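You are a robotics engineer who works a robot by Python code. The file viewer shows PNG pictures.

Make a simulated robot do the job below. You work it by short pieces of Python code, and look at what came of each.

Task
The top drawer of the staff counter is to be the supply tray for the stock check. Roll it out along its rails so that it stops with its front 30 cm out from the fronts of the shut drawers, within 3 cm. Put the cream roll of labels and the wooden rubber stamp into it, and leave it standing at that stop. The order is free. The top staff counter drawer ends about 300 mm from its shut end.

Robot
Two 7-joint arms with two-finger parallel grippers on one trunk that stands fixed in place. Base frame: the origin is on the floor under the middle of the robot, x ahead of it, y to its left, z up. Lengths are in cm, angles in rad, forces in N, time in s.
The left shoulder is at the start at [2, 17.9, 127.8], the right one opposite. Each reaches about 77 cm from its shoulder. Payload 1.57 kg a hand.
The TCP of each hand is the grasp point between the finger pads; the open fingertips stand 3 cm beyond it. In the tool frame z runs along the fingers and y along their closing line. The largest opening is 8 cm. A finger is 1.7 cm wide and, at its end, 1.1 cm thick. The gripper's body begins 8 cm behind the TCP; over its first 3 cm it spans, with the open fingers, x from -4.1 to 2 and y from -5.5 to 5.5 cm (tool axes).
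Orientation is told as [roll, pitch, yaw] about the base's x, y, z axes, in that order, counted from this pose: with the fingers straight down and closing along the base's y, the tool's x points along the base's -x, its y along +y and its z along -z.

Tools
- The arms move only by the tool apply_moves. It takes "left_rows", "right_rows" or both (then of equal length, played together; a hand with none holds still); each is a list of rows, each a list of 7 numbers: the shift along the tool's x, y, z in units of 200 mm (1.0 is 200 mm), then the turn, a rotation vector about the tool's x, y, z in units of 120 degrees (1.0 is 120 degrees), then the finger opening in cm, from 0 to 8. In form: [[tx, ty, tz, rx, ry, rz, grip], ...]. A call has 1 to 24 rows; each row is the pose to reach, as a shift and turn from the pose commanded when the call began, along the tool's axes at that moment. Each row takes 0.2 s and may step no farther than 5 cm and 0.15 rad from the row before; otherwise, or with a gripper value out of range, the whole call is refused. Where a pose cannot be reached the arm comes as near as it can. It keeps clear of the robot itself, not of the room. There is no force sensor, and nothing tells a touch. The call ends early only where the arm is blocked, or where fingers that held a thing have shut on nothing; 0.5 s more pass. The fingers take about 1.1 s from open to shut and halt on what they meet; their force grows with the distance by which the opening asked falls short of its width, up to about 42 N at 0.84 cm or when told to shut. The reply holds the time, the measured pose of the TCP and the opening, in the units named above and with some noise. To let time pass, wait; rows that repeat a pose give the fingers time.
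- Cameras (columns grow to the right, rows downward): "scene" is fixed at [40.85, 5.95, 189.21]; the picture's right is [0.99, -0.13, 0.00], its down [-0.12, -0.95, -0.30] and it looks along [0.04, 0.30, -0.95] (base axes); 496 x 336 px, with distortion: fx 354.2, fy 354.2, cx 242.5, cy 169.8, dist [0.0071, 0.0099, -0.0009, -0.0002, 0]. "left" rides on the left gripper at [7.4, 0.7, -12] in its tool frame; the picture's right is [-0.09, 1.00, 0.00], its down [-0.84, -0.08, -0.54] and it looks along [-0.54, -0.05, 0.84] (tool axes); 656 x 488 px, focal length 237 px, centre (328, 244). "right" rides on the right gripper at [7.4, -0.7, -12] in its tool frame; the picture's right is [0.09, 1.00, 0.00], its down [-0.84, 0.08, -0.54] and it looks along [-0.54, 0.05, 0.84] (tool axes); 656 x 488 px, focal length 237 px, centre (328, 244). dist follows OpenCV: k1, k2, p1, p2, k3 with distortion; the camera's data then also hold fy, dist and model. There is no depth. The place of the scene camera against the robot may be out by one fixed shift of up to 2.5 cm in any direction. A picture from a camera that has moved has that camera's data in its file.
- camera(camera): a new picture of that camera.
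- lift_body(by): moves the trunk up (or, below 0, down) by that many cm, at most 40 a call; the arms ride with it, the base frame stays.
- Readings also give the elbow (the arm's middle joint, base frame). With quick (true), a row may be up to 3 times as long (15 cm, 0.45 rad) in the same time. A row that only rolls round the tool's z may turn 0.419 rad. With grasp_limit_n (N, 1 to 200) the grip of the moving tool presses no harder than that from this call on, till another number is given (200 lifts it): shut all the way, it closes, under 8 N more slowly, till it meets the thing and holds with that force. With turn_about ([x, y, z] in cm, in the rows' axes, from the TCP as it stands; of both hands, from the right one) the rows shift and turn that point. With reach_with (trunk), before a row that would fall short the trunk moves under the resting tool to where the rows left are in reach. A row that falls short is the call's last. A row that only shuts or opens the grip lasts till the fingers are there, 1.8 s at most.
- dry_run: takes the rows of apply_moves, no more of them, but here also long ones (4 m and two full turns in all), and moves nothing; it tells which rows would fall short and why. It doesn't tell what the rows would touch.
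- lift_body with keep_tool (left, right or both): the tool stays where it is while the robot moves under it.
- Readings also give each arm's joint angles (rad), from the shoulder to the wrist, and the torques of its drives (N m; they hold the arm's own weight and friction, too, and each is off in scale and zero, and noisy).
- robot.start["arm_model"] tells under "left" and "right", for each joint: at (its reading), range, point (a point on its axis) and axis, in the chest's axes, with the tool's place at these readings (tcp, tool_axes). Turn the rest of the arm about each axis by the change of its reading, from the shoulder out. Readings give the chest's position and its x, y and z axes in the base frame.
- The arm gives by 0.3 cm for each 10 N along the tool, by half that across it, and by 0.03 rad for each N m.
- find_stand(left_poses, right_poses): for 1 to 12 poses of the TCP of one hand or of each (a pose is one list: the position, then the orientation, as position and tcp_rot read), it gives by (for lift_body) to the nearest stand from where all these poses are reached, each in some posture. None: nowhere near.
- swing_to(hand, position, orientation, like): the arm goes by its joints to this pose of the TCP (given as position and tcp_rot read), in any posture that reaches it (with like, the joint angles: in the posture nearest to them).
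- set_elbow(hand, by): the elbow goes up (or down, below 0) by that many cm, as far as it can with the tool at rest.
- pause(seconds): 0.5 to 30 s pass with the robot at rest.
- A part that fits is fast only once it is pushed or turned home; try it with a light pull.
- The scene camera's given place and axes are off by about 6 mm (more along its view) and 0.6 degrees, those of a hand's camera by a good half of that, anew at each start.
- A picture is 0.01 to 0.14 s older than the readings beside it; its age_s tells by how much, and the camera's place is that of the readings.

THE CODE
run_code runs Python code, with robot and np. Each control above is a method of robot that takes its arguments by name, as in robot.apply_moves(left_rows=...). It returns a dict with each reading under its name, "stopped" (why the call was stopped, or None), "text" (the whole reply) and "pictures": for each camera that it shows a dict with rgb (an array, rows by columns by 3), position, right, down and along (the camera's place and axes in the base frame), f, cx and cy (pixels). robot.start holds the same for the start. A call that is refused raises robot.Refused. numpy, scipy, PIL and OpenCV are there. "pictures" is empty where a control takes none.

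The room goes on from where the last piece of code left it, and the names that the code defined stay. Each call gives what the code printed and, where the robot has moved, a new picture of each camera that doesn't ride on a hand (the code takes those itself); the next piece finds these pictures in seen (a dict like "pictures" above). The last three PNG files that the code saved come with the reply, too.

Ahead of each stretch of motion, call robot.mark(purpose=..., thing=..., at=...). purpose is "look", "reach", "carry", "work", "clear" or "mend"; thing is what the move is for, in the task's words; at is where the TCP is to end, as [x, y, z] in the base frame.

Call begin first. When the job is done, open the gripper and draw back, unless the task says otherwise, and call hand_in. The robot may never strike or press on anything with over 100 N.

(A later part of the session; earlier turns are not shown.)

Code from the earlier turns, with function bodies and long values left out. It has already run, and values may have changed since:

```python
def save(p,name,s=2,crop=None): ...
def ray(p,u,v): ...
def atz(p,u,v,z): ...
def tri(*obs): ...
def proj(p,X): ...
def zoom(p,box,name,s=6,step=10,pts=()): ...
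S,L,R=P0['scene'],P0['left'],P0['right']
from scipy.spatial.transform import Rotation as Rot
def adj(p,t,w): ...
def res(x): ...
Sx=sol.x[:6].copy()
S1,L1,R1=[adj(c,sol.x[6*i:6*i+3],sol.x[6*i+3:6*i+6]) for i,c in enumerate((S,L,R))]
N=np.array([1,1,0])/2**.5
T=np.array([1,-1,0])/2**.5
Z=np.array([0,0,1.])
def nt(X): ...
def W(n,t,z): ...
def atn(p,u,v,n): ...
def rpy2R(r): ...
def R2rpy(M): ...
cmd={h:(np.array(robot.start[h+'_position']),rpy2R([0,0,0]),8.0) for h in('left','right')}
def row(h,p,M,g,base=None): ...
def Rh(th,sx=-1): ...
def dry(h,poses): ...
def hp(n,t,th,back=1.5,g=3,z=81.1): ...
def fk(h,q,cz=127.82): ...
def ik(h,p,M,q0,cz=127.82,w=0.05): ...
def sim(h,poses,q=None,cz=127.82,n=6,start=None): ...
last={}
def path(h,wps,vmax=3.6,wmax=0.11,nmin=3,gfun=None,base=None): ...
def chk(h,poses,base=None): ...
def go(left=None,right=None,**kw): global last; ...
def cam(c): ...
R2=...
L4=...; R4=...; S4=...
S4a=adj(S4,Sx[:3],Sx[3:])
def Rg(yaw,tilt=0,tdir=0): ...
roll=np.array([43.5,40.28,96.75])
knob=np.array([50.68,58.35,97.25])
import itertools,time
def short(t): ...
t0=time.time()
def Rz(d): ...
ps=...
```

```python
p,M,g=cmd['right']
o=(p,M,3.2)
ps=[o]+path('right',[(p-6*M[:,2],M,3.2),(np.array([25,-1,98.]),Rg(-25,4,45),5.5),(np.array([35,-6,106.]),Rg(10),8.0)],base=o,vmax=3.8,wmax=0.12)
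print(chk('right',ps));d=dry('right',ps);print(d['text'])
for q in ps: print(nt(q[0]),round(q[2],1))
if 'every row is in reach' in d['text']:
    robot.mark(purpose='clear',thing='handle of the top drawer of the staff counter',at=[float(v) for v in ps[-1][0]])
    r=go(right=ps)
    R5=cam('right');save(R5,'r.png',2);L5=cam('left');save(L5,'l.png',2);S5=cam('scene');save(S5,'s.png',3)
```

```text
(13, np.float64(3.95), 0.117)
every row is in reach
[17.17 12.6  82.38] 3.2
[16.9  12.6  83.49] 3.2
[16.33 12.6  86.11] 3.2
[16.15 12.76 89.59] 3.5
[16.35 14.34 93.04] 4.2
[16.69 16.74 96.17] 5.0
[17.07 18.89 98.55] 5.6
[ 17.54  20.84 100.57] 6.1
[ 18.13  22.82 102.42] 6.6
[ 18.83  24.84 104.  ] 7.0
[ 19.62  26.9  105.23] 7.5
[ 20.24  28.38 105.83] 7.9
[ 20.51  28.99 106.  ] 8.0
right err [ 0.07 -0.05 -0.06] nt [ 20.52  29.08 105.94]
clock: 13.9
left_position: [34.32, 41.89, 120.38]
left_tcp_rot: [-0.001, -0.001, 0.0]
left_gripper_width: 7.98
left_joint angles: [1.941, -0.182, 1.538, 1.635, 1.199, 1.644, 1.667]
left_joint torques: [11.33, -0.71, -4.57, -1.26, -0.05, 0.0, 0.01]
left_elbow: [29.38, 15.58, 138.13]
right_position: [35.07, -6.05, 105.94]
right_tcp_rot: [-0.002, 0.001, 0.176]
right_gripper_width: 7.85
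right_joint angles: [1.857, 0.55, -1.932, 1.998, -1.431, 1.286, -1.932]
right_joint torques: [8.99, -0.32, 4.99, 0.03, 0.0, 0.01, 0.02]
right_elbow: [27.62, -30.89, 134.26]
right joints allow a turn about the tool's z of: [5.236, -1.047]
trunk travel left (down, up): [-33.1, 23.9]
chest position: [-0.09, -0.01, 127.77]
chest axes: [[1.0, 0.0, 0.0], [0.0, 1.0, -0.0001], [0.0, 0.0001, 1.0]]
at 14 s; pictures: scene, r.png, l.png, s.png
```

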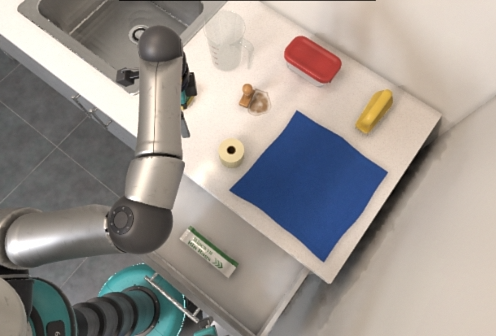

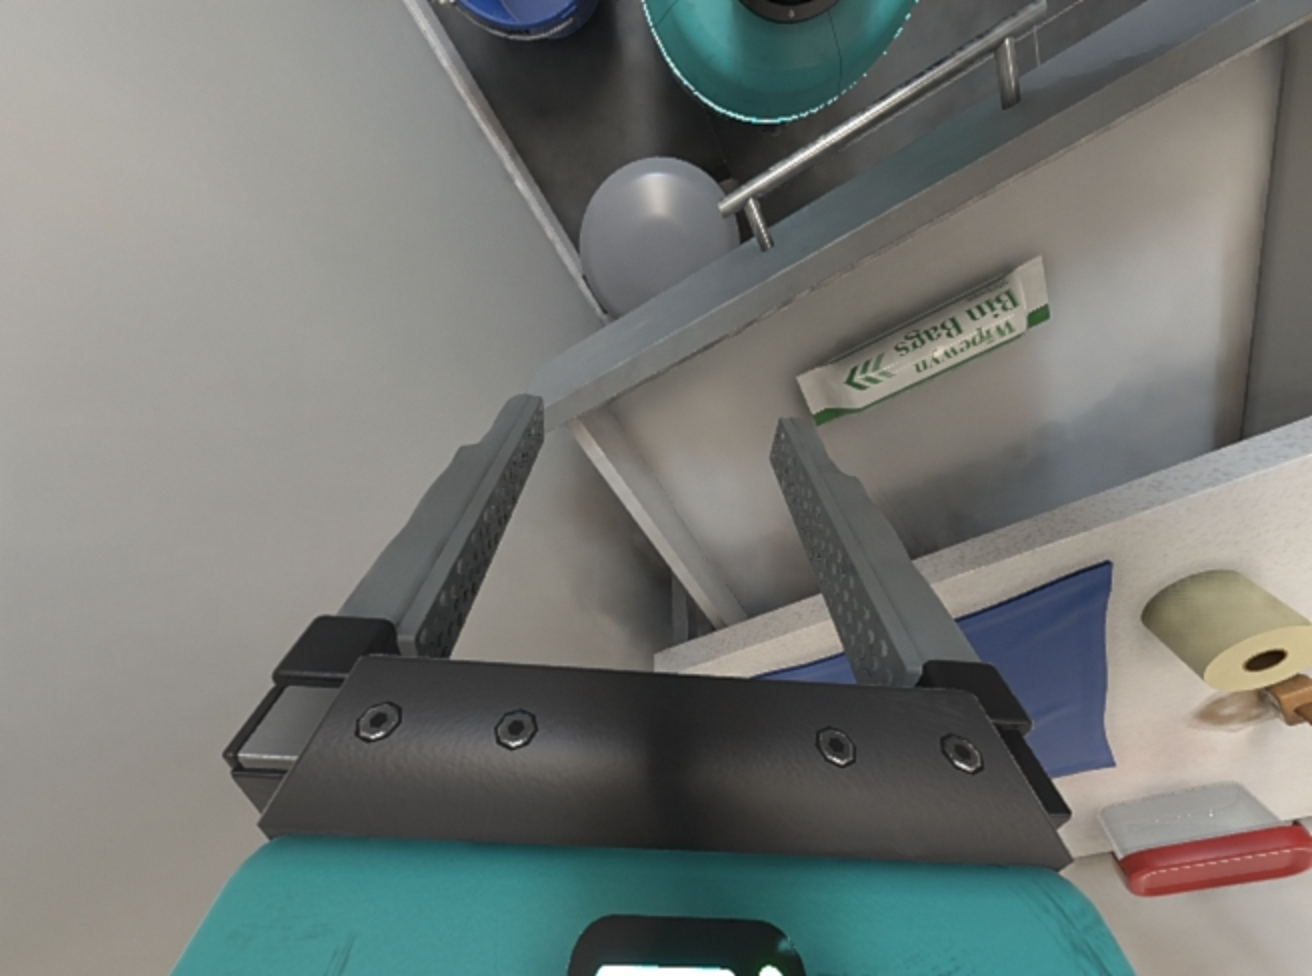

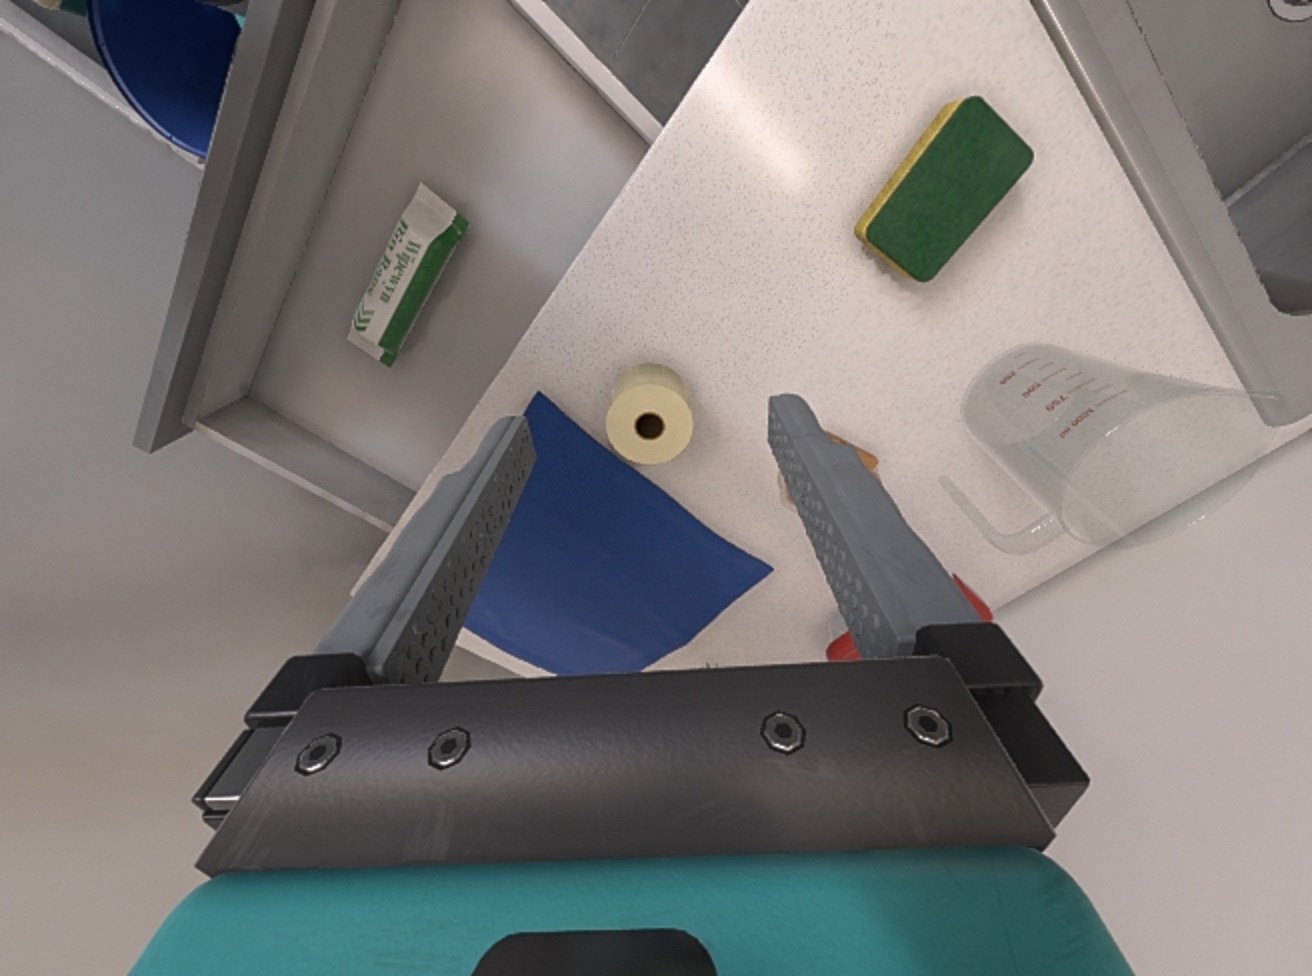

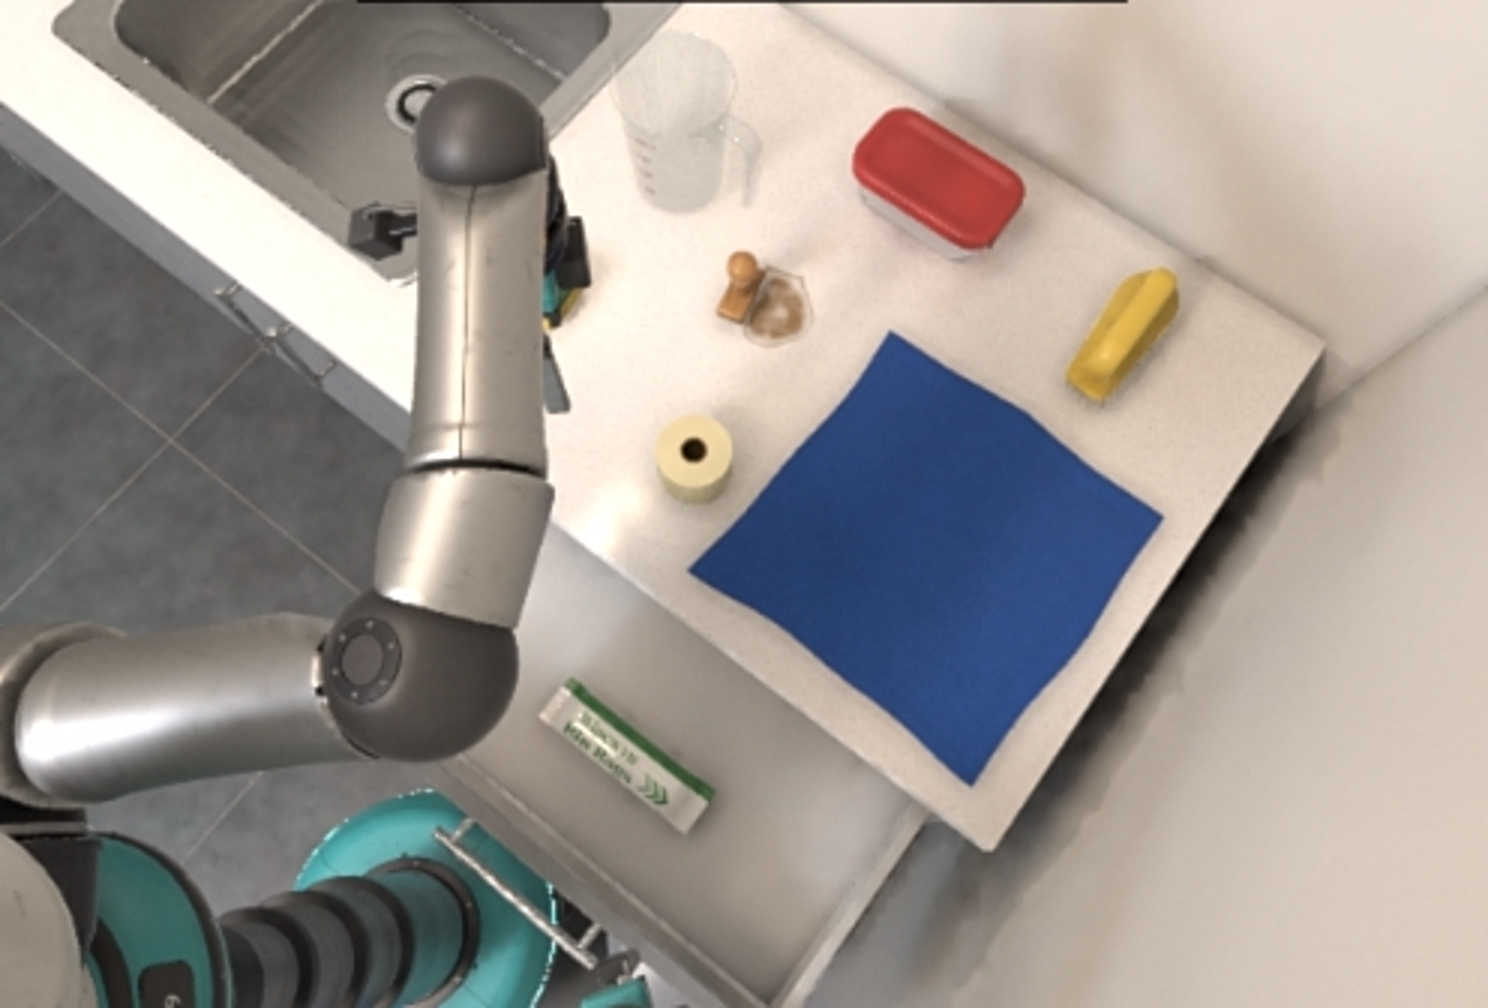

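```python
def att(p,u,v,t):
    o,d=ray(p,u,v); return o+d*(t-o@T)/(d@T)
print('floor left edge',nt(att(R5,641,20,-12.7)),nt(att(R5,621,218,-12.7)))
print('handle',nt(atz(R5,521,4,81.1)),nt(atz(R5,360.5,104,81.1)))
print('pack',[(nt(x[0]),x[1]) for x in (tri((L5,210,91),(R5,521,127.5)),tri((L5,234,110.5),(R5,525,158)),tri((L5,194,183),(R5,408.5,212)),tri((L5,173,168.5),(R5,397.5,188.5)))])
print('roll',tri((L5,324.7,212.6),(R5,632.3,329.5),(R,564.5,215.9)))
cmd['left']=(np.array([34.34,41.82,120.40]),Rg(0),8.0)
Mr=Rg(20)
ps=path('left',[(roll+5.5*Z,Mr,8.0)])
print(chk('left',ps));d=dry('left',ps);print(d['text'])
if 'every row is in reach' in d['text']:
    robot.mark(purpose='reach',thing='cream roll of labels',at=[43.5,40.3,95.8])
    r=go(left=ps)
    L6=cam('left');save(L6,'l.png',2);R6=cam('right');save(R6,'r.png',2)
```

```text
floor left edge [ 27.18 -12.7   77.36] [ 59.11 -12.7   77.59]
handle [17.71  2.61 81.1 ] [17.56 22.36 81.1 ]
pack [(array([32.01,  3.13, 79.58]), [0.0, 0.0]), (array([36.97,  3.12, 79.64]), [0.02, 0.02]), (array([36.82, 21.96, 79.64]), [0.02, 0.02]), (array([31.89, 22.03, 79.29]), [0.08, 0.08])]
roll (array([43.57, 40.31, 96.76]), [0.03, 0.12, 0.14])
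(8, np.float64(3.4), 0.058)
every row is in reach
left err [ 0.06 -0.07 -0.12] nt [ 59.23   2.37 102.13]
clock: 16.0
left_position: [43.56, 40.21, 102.13]
left_tcp_rot: [0.001, 0.002, 0.35]
left_gripper_width: 7.98
left_joint angles: [1.574, -0.141, 1.738, 1.339, 1.525, 1.408, 2.299]
left_joint torques: [13.77, -0.07, -4.8, 0.68, 0.1, -0.03, -0.03]
left_elbow: [31.4, 16.64, 127.64]
right_position: [35.09, -6.04, 105.96]
right_tcp_rot: [-0.004, 0.001, 0.174]
right_gripper_width: 7.85
right_joint angles: [1.857, 0.548, -1.932, 1.998, -1.431, 1.286, -1.93]
right_joint torques: [8.52, 0.41, 4.46, -0.5, 0.0, -0.04, -0.03]
right_elbow: [27.45, -30.71, 134.03]
left joints allow a turn about the tool's z of: [5.236, -0.698]
trunk travel left (down, up): [-33.1, 23.9]
chest position: [-0.09, -0.04, 127.77]
chest axes: [[1.0, 0.0, 0.0], [0.0, 1.0, 0.0001], [0.0, -0.0001, 1.0]]
at 16 s; pictures: scene, l.png, r.png
```

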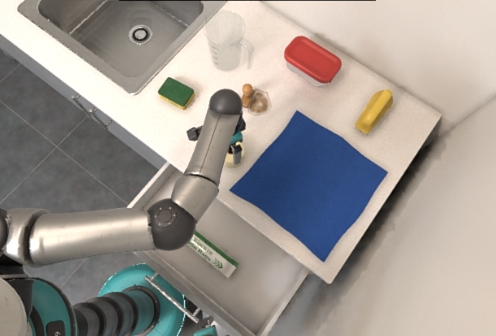

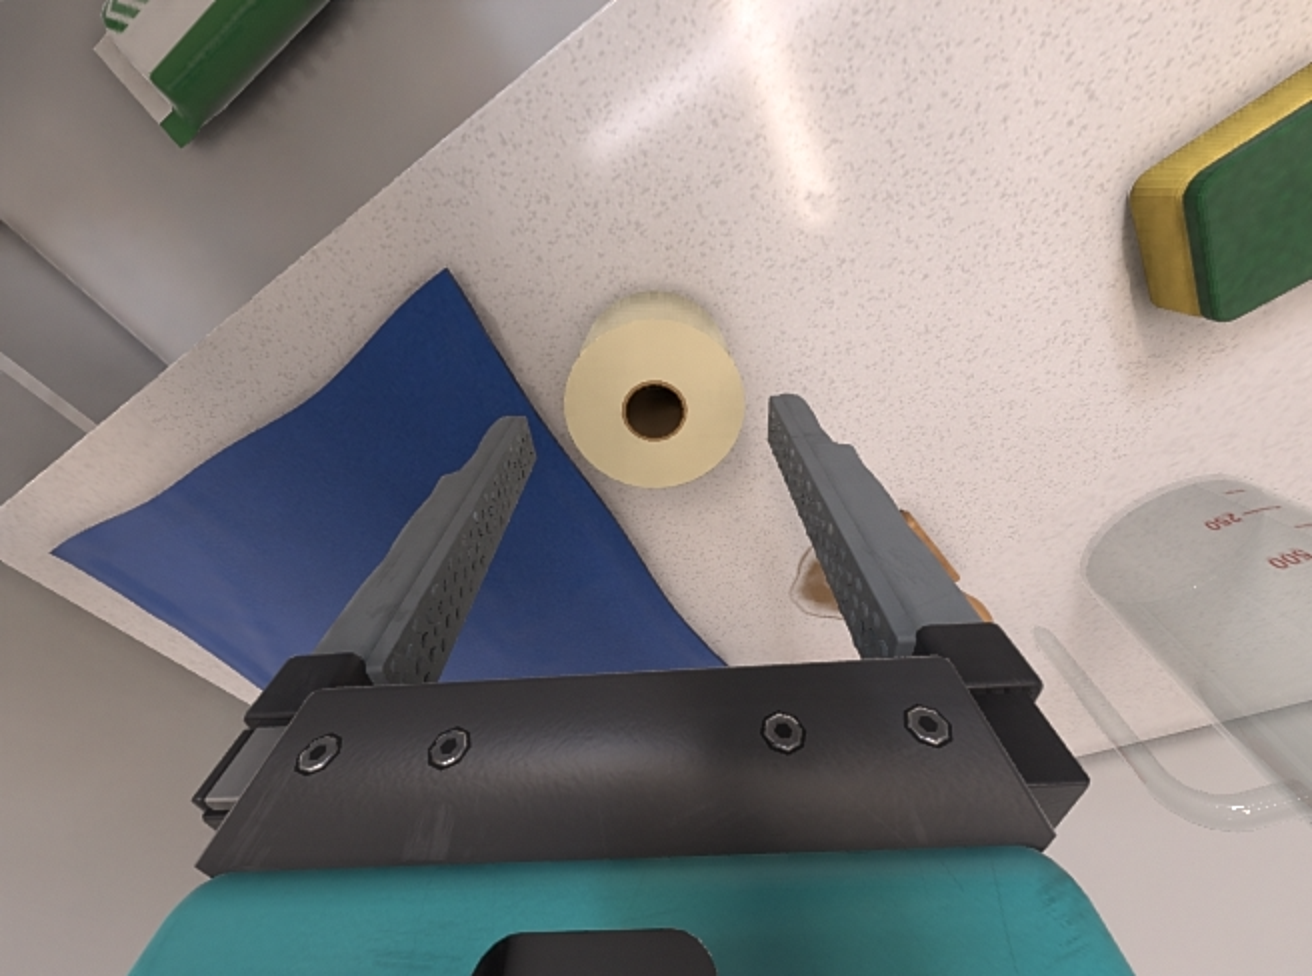

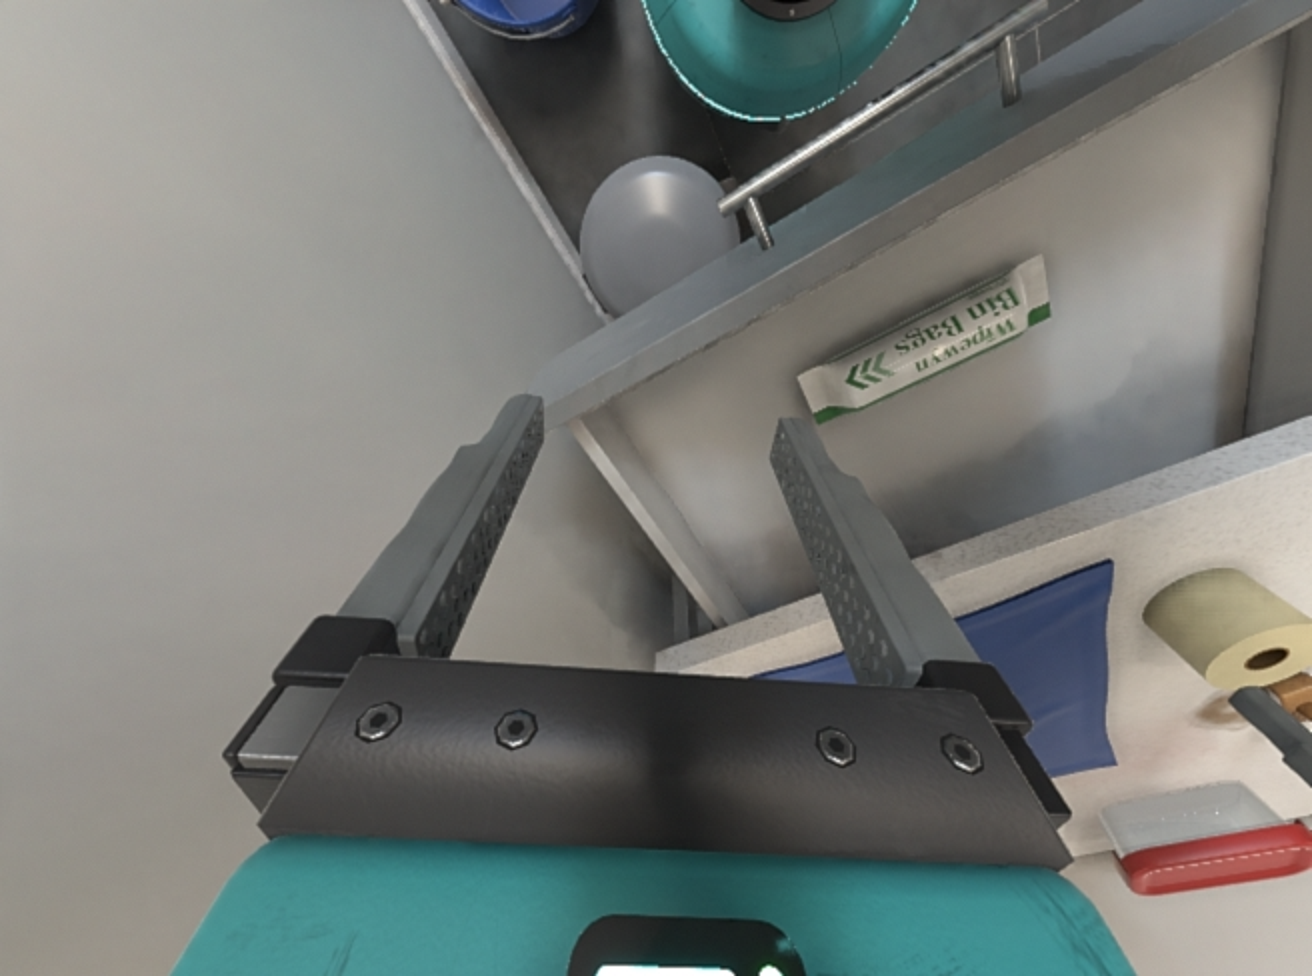

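```python
pl=np.array(last['left_position']);Ml=rpy2R(last['left_tcp_rot'])
tf=lambda X:(Ml.T@(X-pl)).round(2)
print(tri((L6,326.9,205),(R,564.5,215.9),(L,324.7,212.6)))
for u in((326.9,205),(282,204),(372,200),(327,243.5),(327,159.5)): print(u,tf(atz(L6,*u,96.76)))
for u in((263,208),(268,228),(384.5,198),(384,219)): print('tip',tf(atz(L6,*u,pl[2]-3)))
print('clothA',tri((L6,223,134),(R,481.9,183),(R2,517,162)))
# right floor edge by two views
for z in (76.5,77,77.5,78): print(z,nt(atz(L6,0,109.5,z)),nt(atz(L6,84,183,z)),nt(atz(L5,208,244,z)),nt(atz(R5,374,307,z)),nt(atz(R5,304,203,z)))
zoom(R5,(260,170,400,340),'a.png',6)
```

```text
(array([43.45, 40.21, 96.96]), [0.09, 0.04, 0.09])
(326.9, 205) [ 0.04 -0.06  5.37]
(282, 204) [ 0.45 -3.58  5.37]
(372, 200) [0.14 3.48 5.37]
(327, 243.5) [-3.55 -0.39  5.36]
(327, 159.5) [3.5  0.27 5.38]
tip [ 1.24 -4.36  3.  ]
tip [-0.33 -4.37  2.99]
tip [1.21 3.94 3.01]
tip [-0.37  3.96  3.  ]
clothA (array([41.47, 30.35, 91.66]), [0.12, 0.12, 0.1])
76.5 [31.68 38.79 76.5 ] [43.6  38.92 76.5 ] [46.14 38.23 76.5 ] [59.56 38.01 76.5 ] [27.23 38.09 76.5 ]
77 [31.96 38.26 77.  ] [43.72 38.39 77.  ] [46.17 37.79 77.  ] [59.01 37.86 77.  ] [27.08 37.94 77.  ]
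77.5 [32.24 37.73 77.5 ] [43.84 37.85 77.5 ] [46.19 37.35 77.5 ] [58.46 37.71 77.5 ] [26.92 37.79 77.5 ]
78 [32.52 37.19 78.  ] [43.96 37.32 78.  ] [46.22 36.91 78.  ] [57.91 37.55 78.  ] [26.76 37.63 78.  ]
at 16 s; pictures: a.png
```

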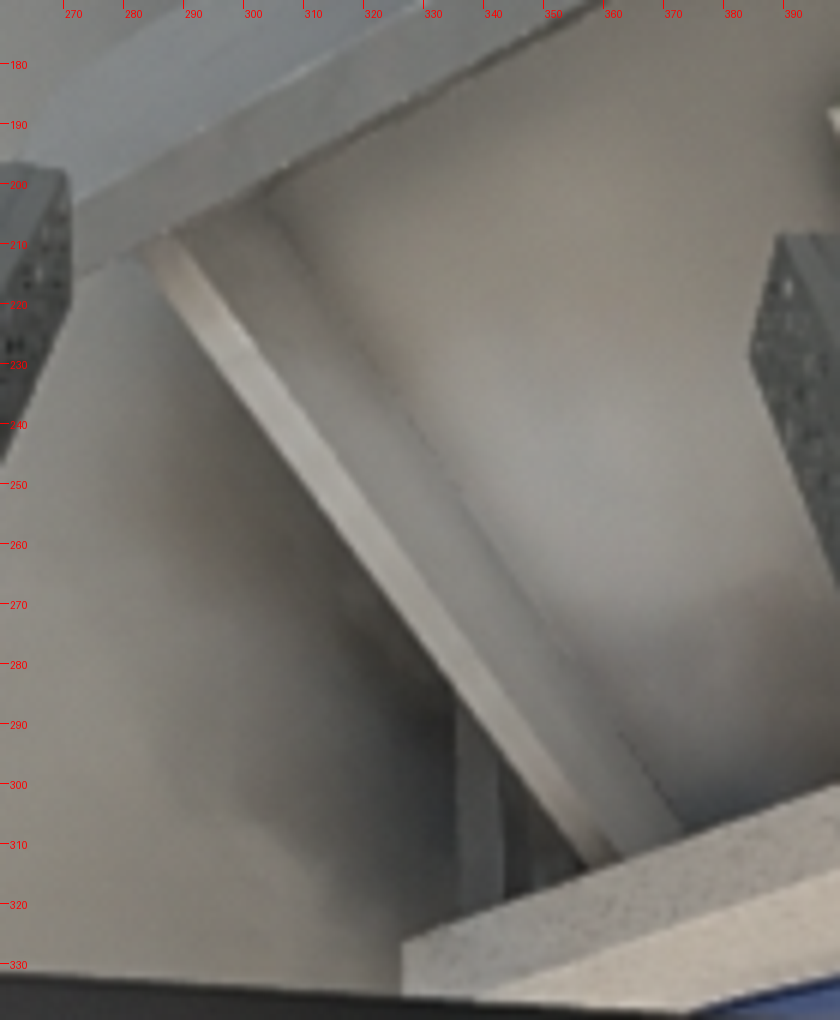

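```python
p,M,g=cmd['left']
pg=p+0.1*M[:,1]-0.1*M[:,0];pg[2]=96.2
ps=path('left',[(pg,M,8.0)],vmax=1.8)+[(pg,M,0.0)]
print(chk('left',ps));d=dry('left',ps);print(d['text'])
if 'every row is in reach' in d['text']:
    r=go(left=ps,grasp_limit_n=20)
    L7=cam('left');save(L7,'l.png',2)
```

```text
(6, np.float64(2.02), 0.0)
every row is in reach
left err [ 0.05 -0.13 -0.19] nt [59.32  2.35 96.01]
clock: 18.3
left_position: [43.61, 40.28, 96.01]
left_tcp_rot: [0.002, 0.001, 0.35]
left_gripper_width: 7.09
left_joint angles: [1.466, -0.11, 1.798, 1.271, 1.599, 1.314, 2.314]
left_joint torques: [13.46, 1.06, -4.59, 0.53, 0.09, -0.01, -0.09]
left_elbow: [31.02, 17.23, 123.89]
right_position: [35.08, -6.01, 105.96]
right_tcp_rot: [-0.004, 0.001, 0.174]
right_gripper_width: 7.85
right_joint angles: [1.857, 0.548, -1.932, 1.998, -1.431, 1.286, -1.93]
right_joint torques: [8.75, -0.02, 4.9, 0.19, 0.07, -0.06, 0.01]
right_elbow: [27.45, -30.71, 134.03]
left joints allow a turn about the tool's z of: [5.236, -0.698]
trunk travel left (down, up): [-33.1, 23.9]
chest position: [-0.09, -0.02, 127.77]
chest axes: [[1.0, 0.0, 0.0], [0.0, 1.0, 0.0], [0.0, 0.0, 1.0]]
at 18 s; pictures: scene, l.png
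```

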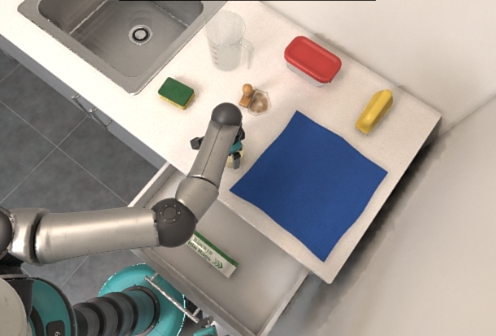

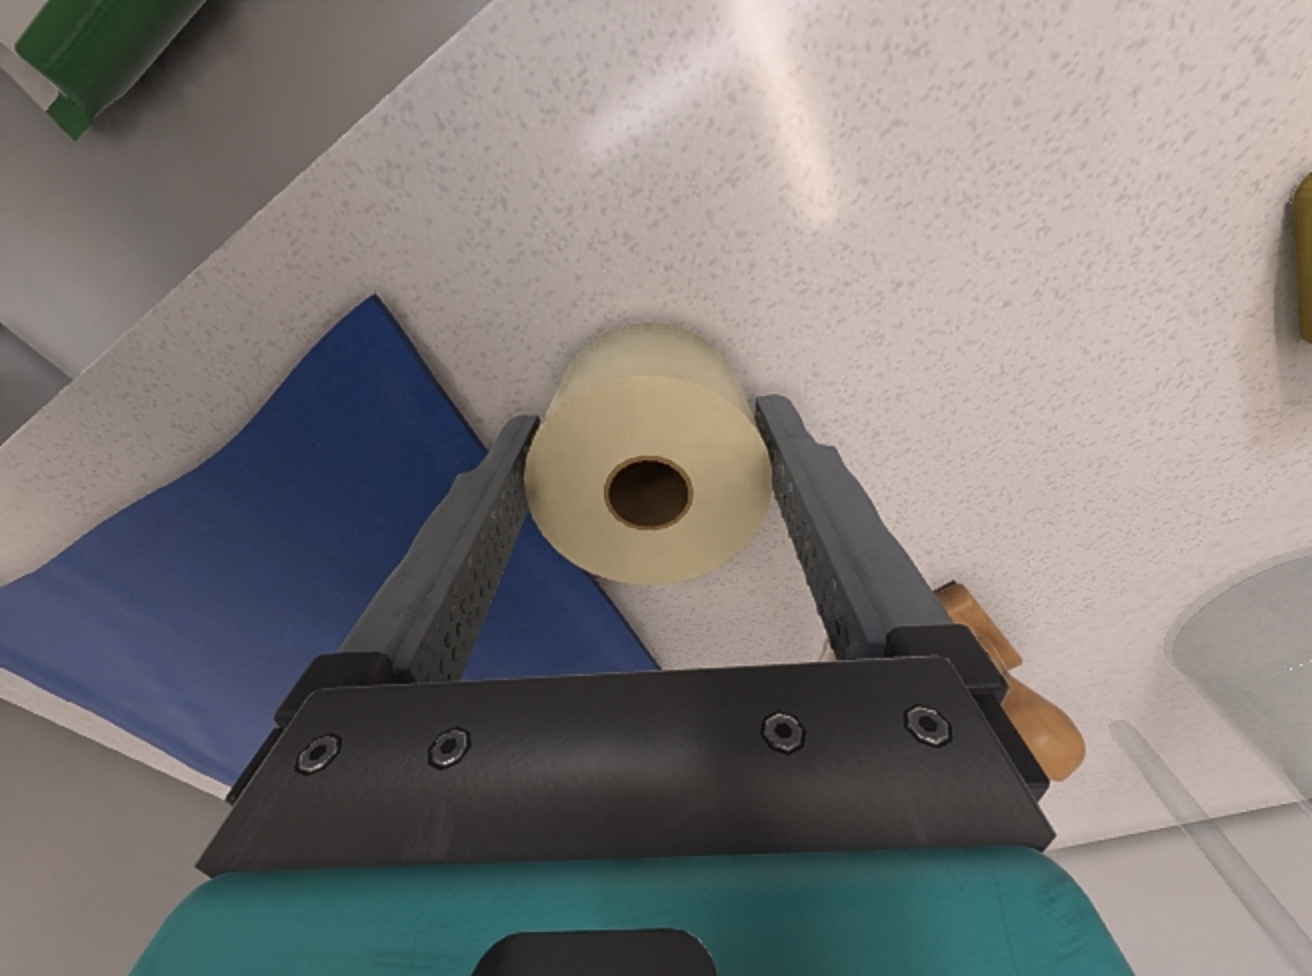

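```python
p,M,g=cmd['left'];n0,t0_,z0=p@N,p@T,p[2]
ps=path('left',[(W(n0-1.5,t0_-0.6,z0+3.3),M,0.),(W(43,-3.5,z0+3.6),M,0.),(W(34,-4.8,92),M,0.),(W(31.5,-5,82.6),M,0.)],vmax=2.8)
print(chk('left',ps));d=dry('left',ps);print(d['text'])
for q in ps: print(nt(q[0]))
if 'every row is in reach' in d['text']:
    robot.mark(purpose='carry',thing='cream roll of labels',at=[float(v) for v in W(31.5,-5,81.9)])
    r=go(left=ps)
    L8=cam('left');save(L8,'l.png',2);R8=cam('right');zoom(R8,(496,40,656,230),'r.png',6)
```

```text
(17, np.float64(3.16), 0.0)
every row is in reach
[59.11  2.12 97.12]
[58.33  1.81 99.13]
[56.74  1.18 99.58]
[54.43  0.27 99.67]
[51.66 -0.79 99.73]
[48.68 -1.87 99.77]
[45.77 -2.8  99.79]
[43.19 -3.46 99.8 ]
[40.82 -3.88 99.24]
[38.43 -4.25 97.62]
[36.25 -4.55 95.4 ]
[34.55 -4.75 93.01]
[33.44 -4.85 90.77]
[32.52 -4.93 88.29]
[31.82 -4.98 85.55]
[31.55 -5.   83.48]
[31.5 -5.  82.6]
left err [-0.14  0.01 -0.08] nt [31.41 -5.11 82.52]
clock: 22.1
left_position: [18.6, 25.82, 82.52]
left_tcp_rot: [0.002, 0.001, 0.35]
left_gripper_width: 7.09
left_joint angles: [1.449, -0.358, 2.569, 2.199, 2.442, 0.894, 1.26]
left_joint torques: [8.92, -0.53, -2.56, 3.19, 0.06, -0.07, 0.01]
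left_elbow: [29.09, 9.05, 121.74]
right_position: [35.09, -6.02, 105.96]
right_tcp_rot: [-0.004, 0.001, 0.174]
right_gripper_width: 7.85
right_joint angles: [1.868, 0.545, -1.946, 1.998, -1.426, 1.274, -1.93]
right_joint torques: [8.78, 0.16, 5.03, -0.47, 0.0, -0.04, 0.02]
right_elbow: [27.43, -30.68, 134.47]
left joints allow a turn about the tool's z of: [4.189, -1.745]
trunk travel left (down, up): [-33.1, 23.9]
chest position: [-0.02, 0.08, 127.75]
chest axes: [[1.0, 0.0, 0.0], [0.0, 1.0, 0.0], [0.0, 0.0, 1.0]]
at 22 s; pictures: scene, l.png, r.png
```

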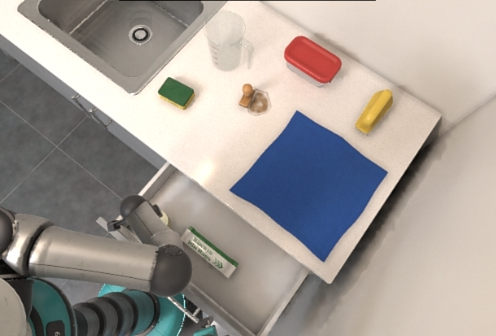

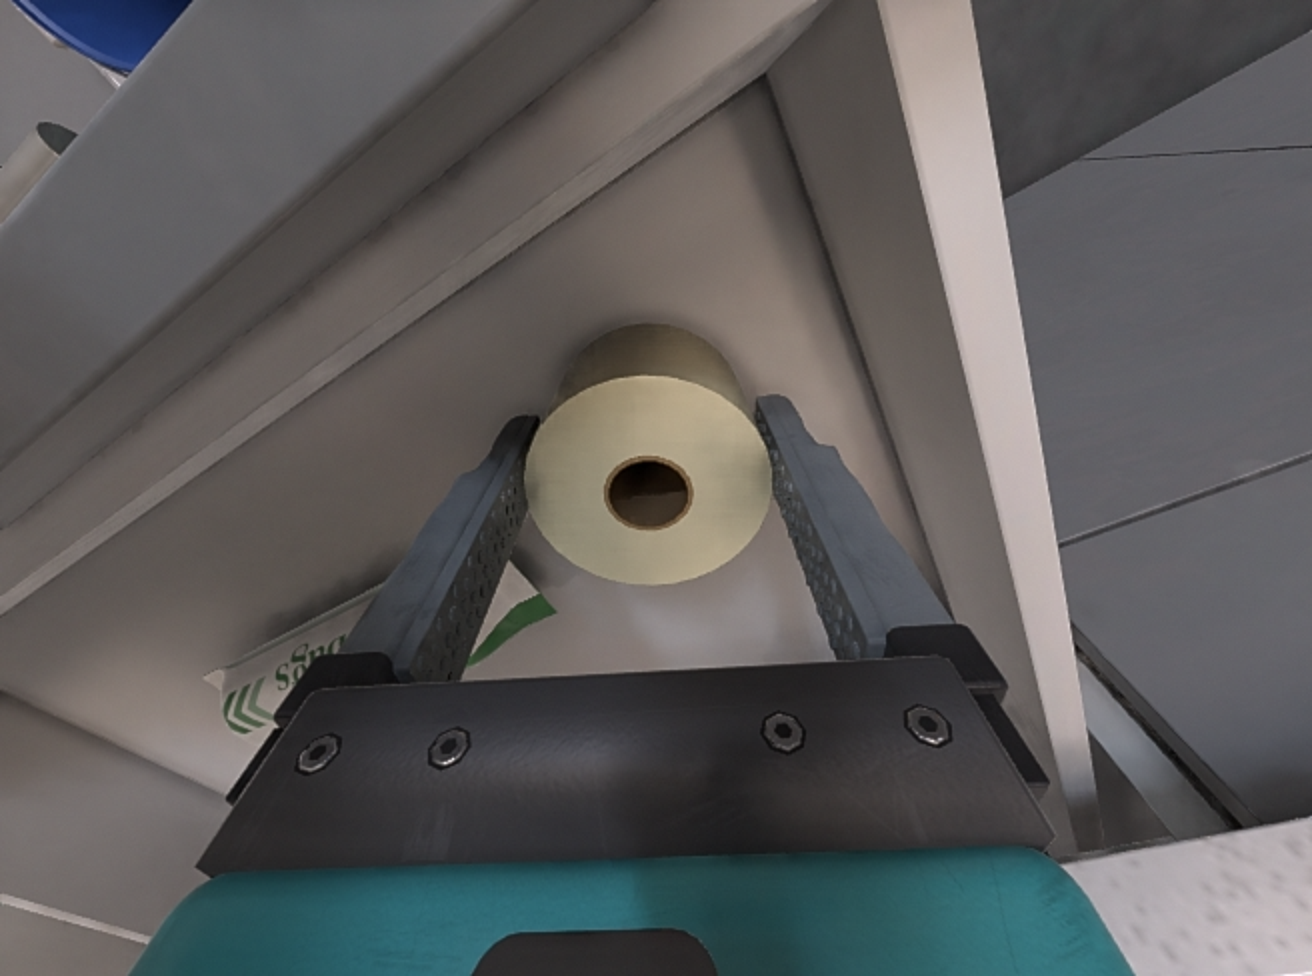

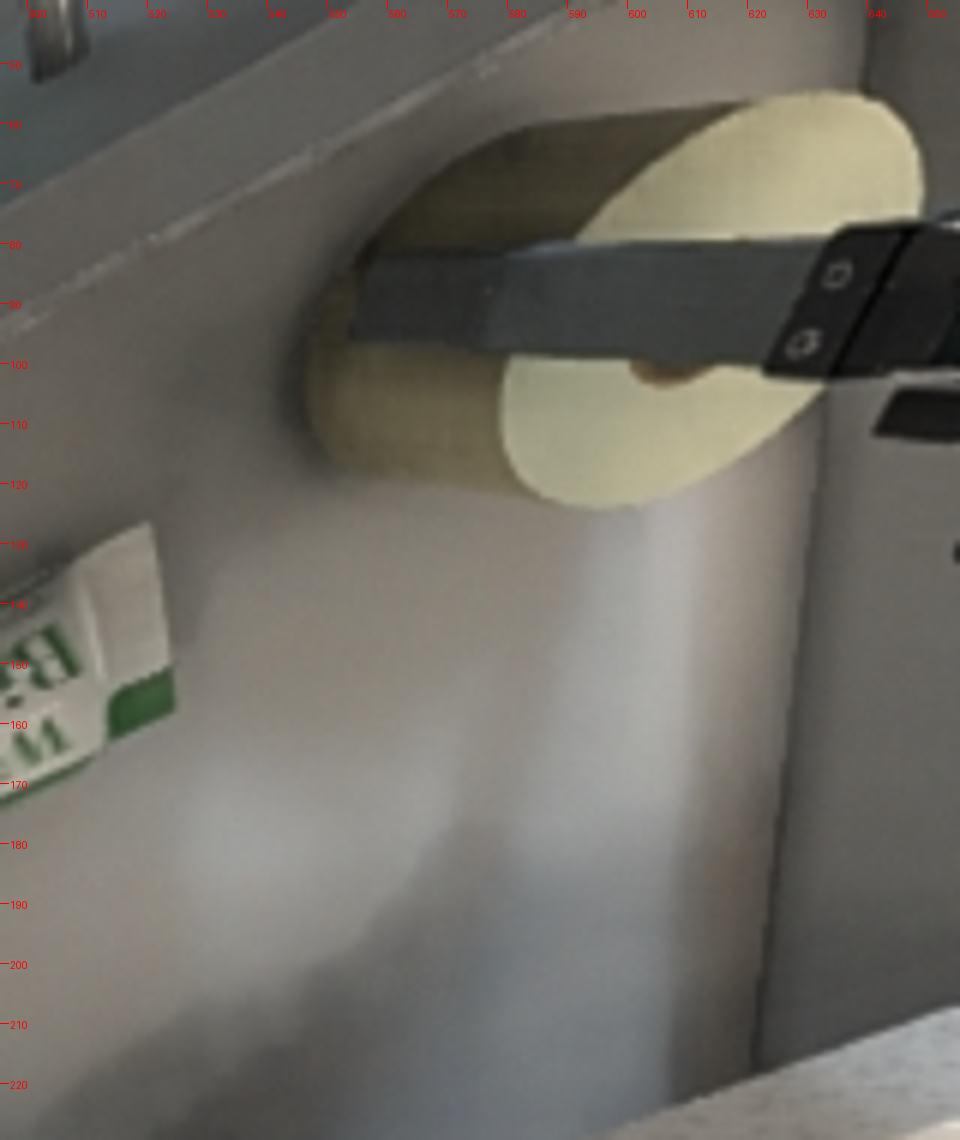

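```python
for z in (76.5,77,77.5,78): print(z,nt(atz(L8,382.5,37,z)),nt(atz(L8,467,292,z)),'R',nt(atz(R8,639.5,50,z)),nt(atz(R8,622,216,z)),'right side',nt(atz(L8,0,345,z)),nt(atz(L8,111,396,z)))
print('knob',tri((L7,523,368),(R,648,267.5)),tri((L7,523,368),(R,648,267.5),(S1,247,88.3)))
print('stamp corner',tri((L7,477,290.5),(R,612,233.3)))
```

```text
76.5 [ 24.33 -12.82  76.5 ] [ 47.61 -12.41  76.5 ] R [ 31.17 -13.64  76.5 ] [ 60.03 -13.76  76.5 ] right side [27.4  40.07 76.5 ] [42.33 40.16 76.5 ]
77 [ 24.35 -12.71  77.  ] [ 46.98 -12.31  77.  ] R [ 30.97 -13.17  77.  ] [ 59.48 -13.29  77.  ] right side [27.33 38.72 77.  ] [41.85 38.81 77.  ]
77.5 [ 24.37 -12.59  77.5 ] [ 46.36 -12.2   77.5 ] R [ 30.76 -12.7   77.5 ] [ 58.93 -12.82  77.5 ] right side [27.27 37.38 77.5 ] [41.37 37.46 77.5 ]
78 [ 24.38 -12.48  78.  ] [ 45.73 -12.1   78.  ] R [ 30.56 -12.23  78.  ] [ 58.37 -12.35  78.  ] right side [27.2  36.03 78.  ] [40.89 36.12 78.  ]
knob (array([50.39, 58.17, 97.57]), [0.09, 0.09]) (array([50.54, 58.3 , 97.46]), [0.13, 0.1, 0.13])
stamp corner (array([47.43, 55.11, 92.6 ]), [0.07, 0.07])
at 22 s; pictures: none, as the robot has not moved
```

```python
p,M,g=cmd['left']
pd=W(31.5,-5,81.92)
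r=go(left=[((p+pd)/2,M,0.),(pd,M,0.)])
o=(pd,M,8.0)
ps=[o]+path('left',[(pd+6*Z+0.15*N,M,8.0)],base=o,vmax=2.6)
print(chk('left',ps));d=dry('left',ps);print(d['text'])
if 'every row is in reach' in d['text'] and not r['stopped']:
    robot.mark(purpose='clear',thing='cream roll of labels',at=[float(v) for v in ps[-1][0]])
    r=go(left=ps)
    L9=cam('left');save(L9,'l.png',2);R9=cam('right');zoom(R9,(496,40,656,230),'r.png',5)
```

```text
left err [-0.05  0.   -0.01] nt [31.47 -5.03 81.91]
clock: 22.9
left_position: [18.69, 25.81, 81.91]
left_tcp_rot: [0.002, 0.001, 0.35]
left_gripper_width: 7.09
left_joint angles: [1.431, -0.354, 2.571, 2.176, 2.449, 0.883, 1.265]
left_joint torques: [8.62, 0.83, -2.71, 3.27, -0.11, 0.08, -0.05]
left_elbow: [29.03, 9.2, 121.48]
right_position: [35.09, -6.02, 105.96]
right_tcp_rot: [-0.004, 0.001, 0.174]
right_gripper_width: 7.85
right_joint angles: [1.868, 0.545, -1.946, 1.998, -1.426, 1.274, -1.93]
right_joint torques: [8.6, 0.05, 4.37, -0.25, 0.06, -0.06, -0.03]
right_elbow: [27.39, -30.73, 134.52]
left joints allow a turn about the tool's z of: [4.189, -1.745]
trunk travel left (down, up): [-33.1, 23.9]
chest position: [-0.02, 0.08, 127.75]
chest axes: [[1.0, 0.0, 0.0], [0.0, 1.0, 0.0], [0.0, 0.0, 1.0]]
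(5, np.float64(2.13), 0.0)
every row is in reach
left err [-0.05 -0.14 -0.1 ] nt [31.52 -4.94 87.82]
clock: 24.6
left_position: [18.79, 25.78, 87.82]
left_tcp_rot: [0.002, 0.001, 0.35]
left_gripper_width: 8.02
left_joint angles: [1.625, -0.363, 2.56, 2.365, 2.344, 0.908, 1.239]
left_joint torques: [9.49, 0.67, -2.4, 2.85, -0.15, 0.01, 0.03]
left_elbow: [30.15, 9.29, 127.03]
right_position: [35.09, -6.01, 105.94]
right_tcp_rot: [-0.004, 0.001, 0.174]
right_gripper_width: 7.85
right_joint angles: [1.868, 0.545, -1.944, 1.998, -1.426, 1.276, -1.932]
right_joint torques: [9.18, 0.52, 4.71, 0.08, 0.11, 0.02, 0.02]
right_elbow: [27.12, -30.91, 134.43]
left joints allow a turn about the tool's z of: [4.189, -1.745]
trunk travel left (down, up): [-33.1, 23.9]
chest position: [-0.06, -0.04, 127.72]
chest axes: [[1.0, 0.0, -0.0001], [0.0, 1.0, 0.0], [0.0001, 0.0, 1.0]]
at 25 s; pictures: scene, l.png, r.png
```

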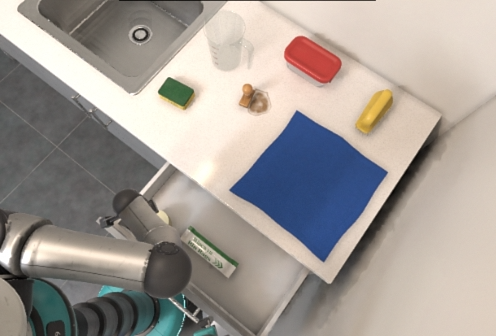

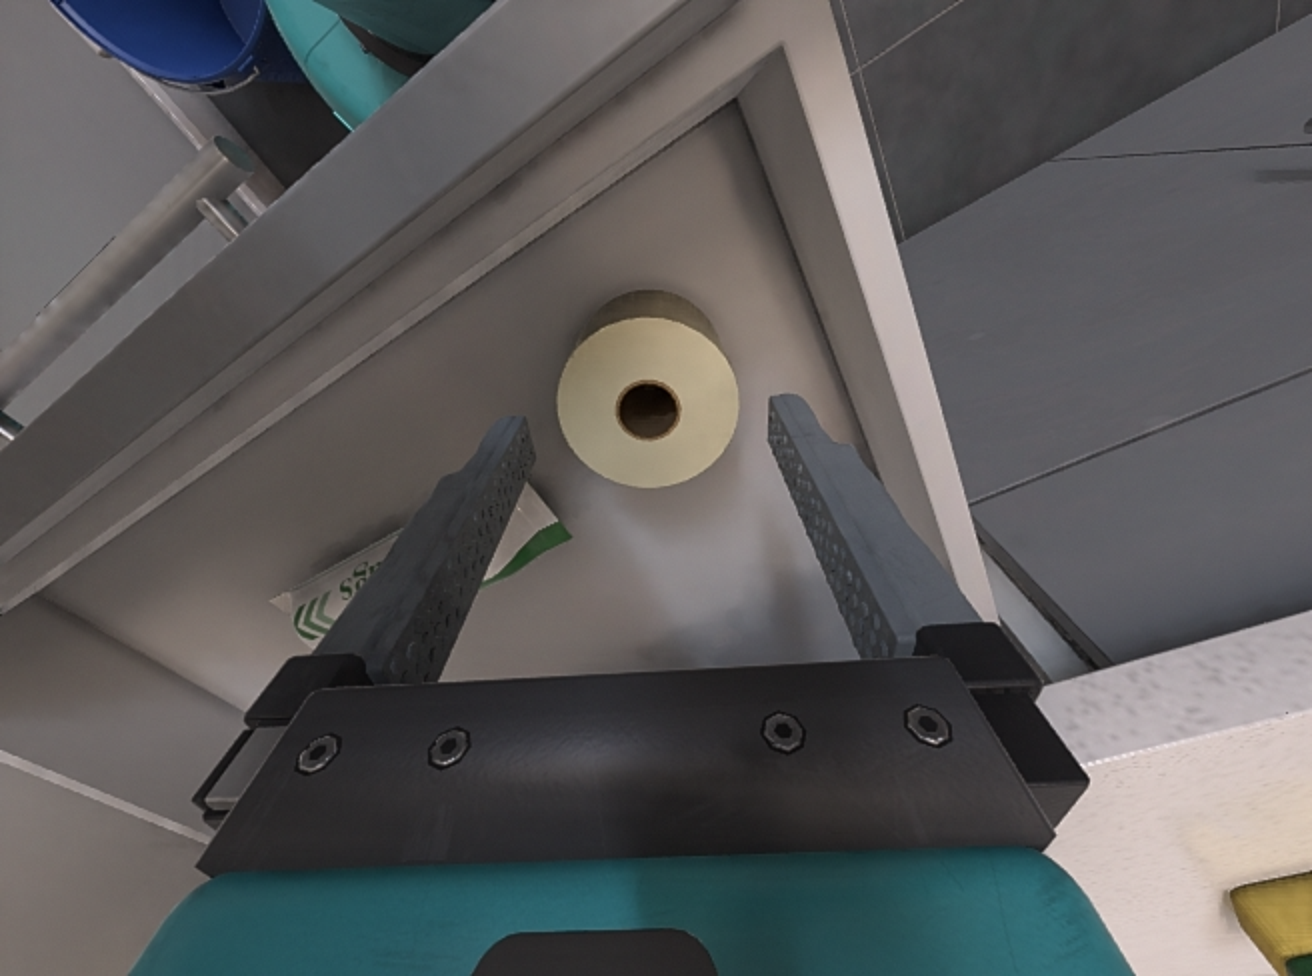

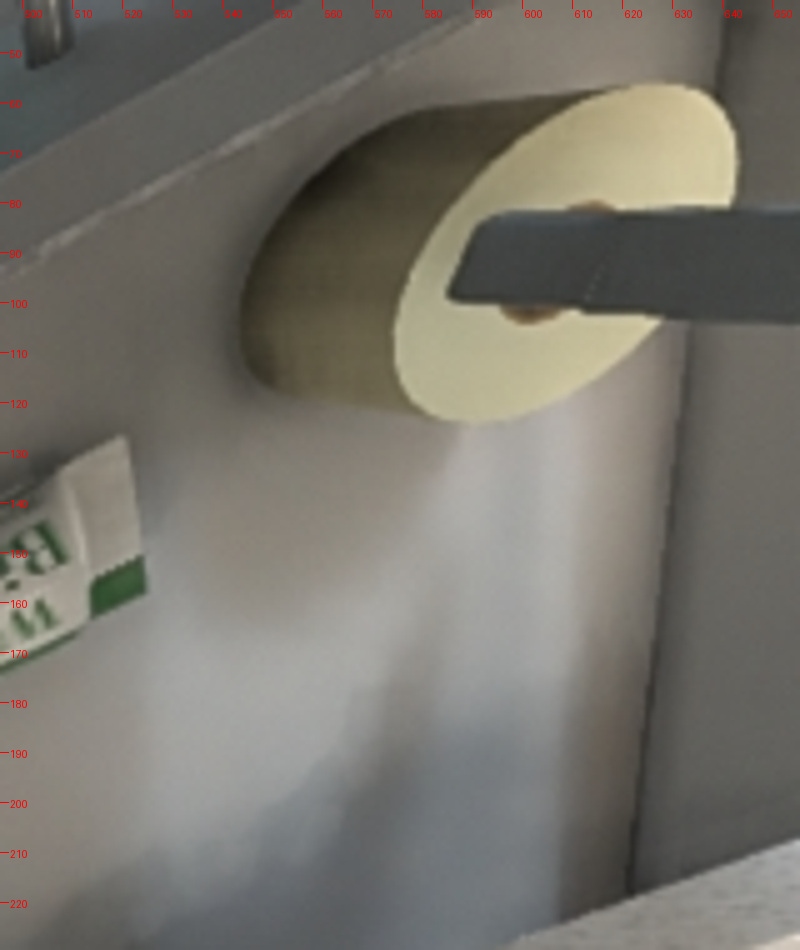

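```python
knob=np.array([50.5,58.25,97.4]);Ms=Rg(30,24,32)
ps=path('left',[(W(42,-5.2,98.5),Rg(22,3,32),7.3),(knob-7.5*Ms[:,2],Ms,5.5)],vmax=3.6)
print(chk('left',ps));d=dry('left',ps+[(knob-1.0*Ms[:,2],Ms,5.5)]);print(d['text'])
for q in ps: print(nt(q[0]))
if 'every row is in reach' in d['text']:
    robot.mark(purpose='reach',thing='wooden rubber stamp',at=[float(v) for v in knob-1.2*Ms[:,2]])
    r=go(left=ps)
    L10=cam('left');save(L10,'l.png',2);zoom(L10,(268,150,388,250),'a.png',9,pts=[knob])
```

```text
(15, np.float64(4.05), 0.044)
every row is in reach
[32.3  -5.01 88.86]
[33.94 -5.04 91.14]
[36.38 -5.08 94.17]
[38.99 -5.13 96.7 ]
[41.79 -5.2  98.42]
[44.76 -5.26 99.51]
[ 47.87  -5.34 100.51]
[ 51.13  -5.43 101.43]
[ 54.54  -5.53 102.24]
[ 58.1   -5.64 102.93]
[ 61.81  -5.76 103.49]
[ 65.69  -5.89 103.9 ]
[ 69.72  -6.02 104.16]
[ 72.68  -6.12 104.24]
[ 73.93  -6.17 104.25]
left err [ 0.07 -0.11 -0.03] nt [ 73.89  -6.04 104.22]
clock: 28.2
left_position: [47.98, 56.52, 104.22]
left_tcp_rot: [0.016, -0.414, 0.517]
left_gripper_width: 5.38
left_joint angles: [1.737, 0.305, 2.033, 0.997, 1.443, 0.927, 2.325]
left_joint torques: [12.93, -0.59, -3.56, -1.92, 0.28, -0.31, -0.06]
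left_elbow: [28.89, 29.04, 130.86]
right_position: [35.1, -6.03, 105.96]
right_tcp_rot: [-0.004, 0.001, 0.174]
right_gripper_width: 7.85
right_joint angles: [1.868, 0.545, -1.944, 1.998, -1.426, 1.274, -1.93]
right_joint torques: [8.48, -0.1, 4.53, -0.03, 0.08, -0.09, 0.02]
right_elbow: [27.56, -30.38, 134.4]
left joints allow a turn about the tool's z of: [5.585, -0.698]
trunk travel left (down, up): [-33.1, 23.9]
chest position: [-0.06, -0.05, 127.76]
chest axes: [[1.0, 0.0, -0.0001], [0.0, 1.0, 0.0001], [0.0001, -0.0001, 1.0]]
at 28 s; pictures: scene, l.png, a.png
```

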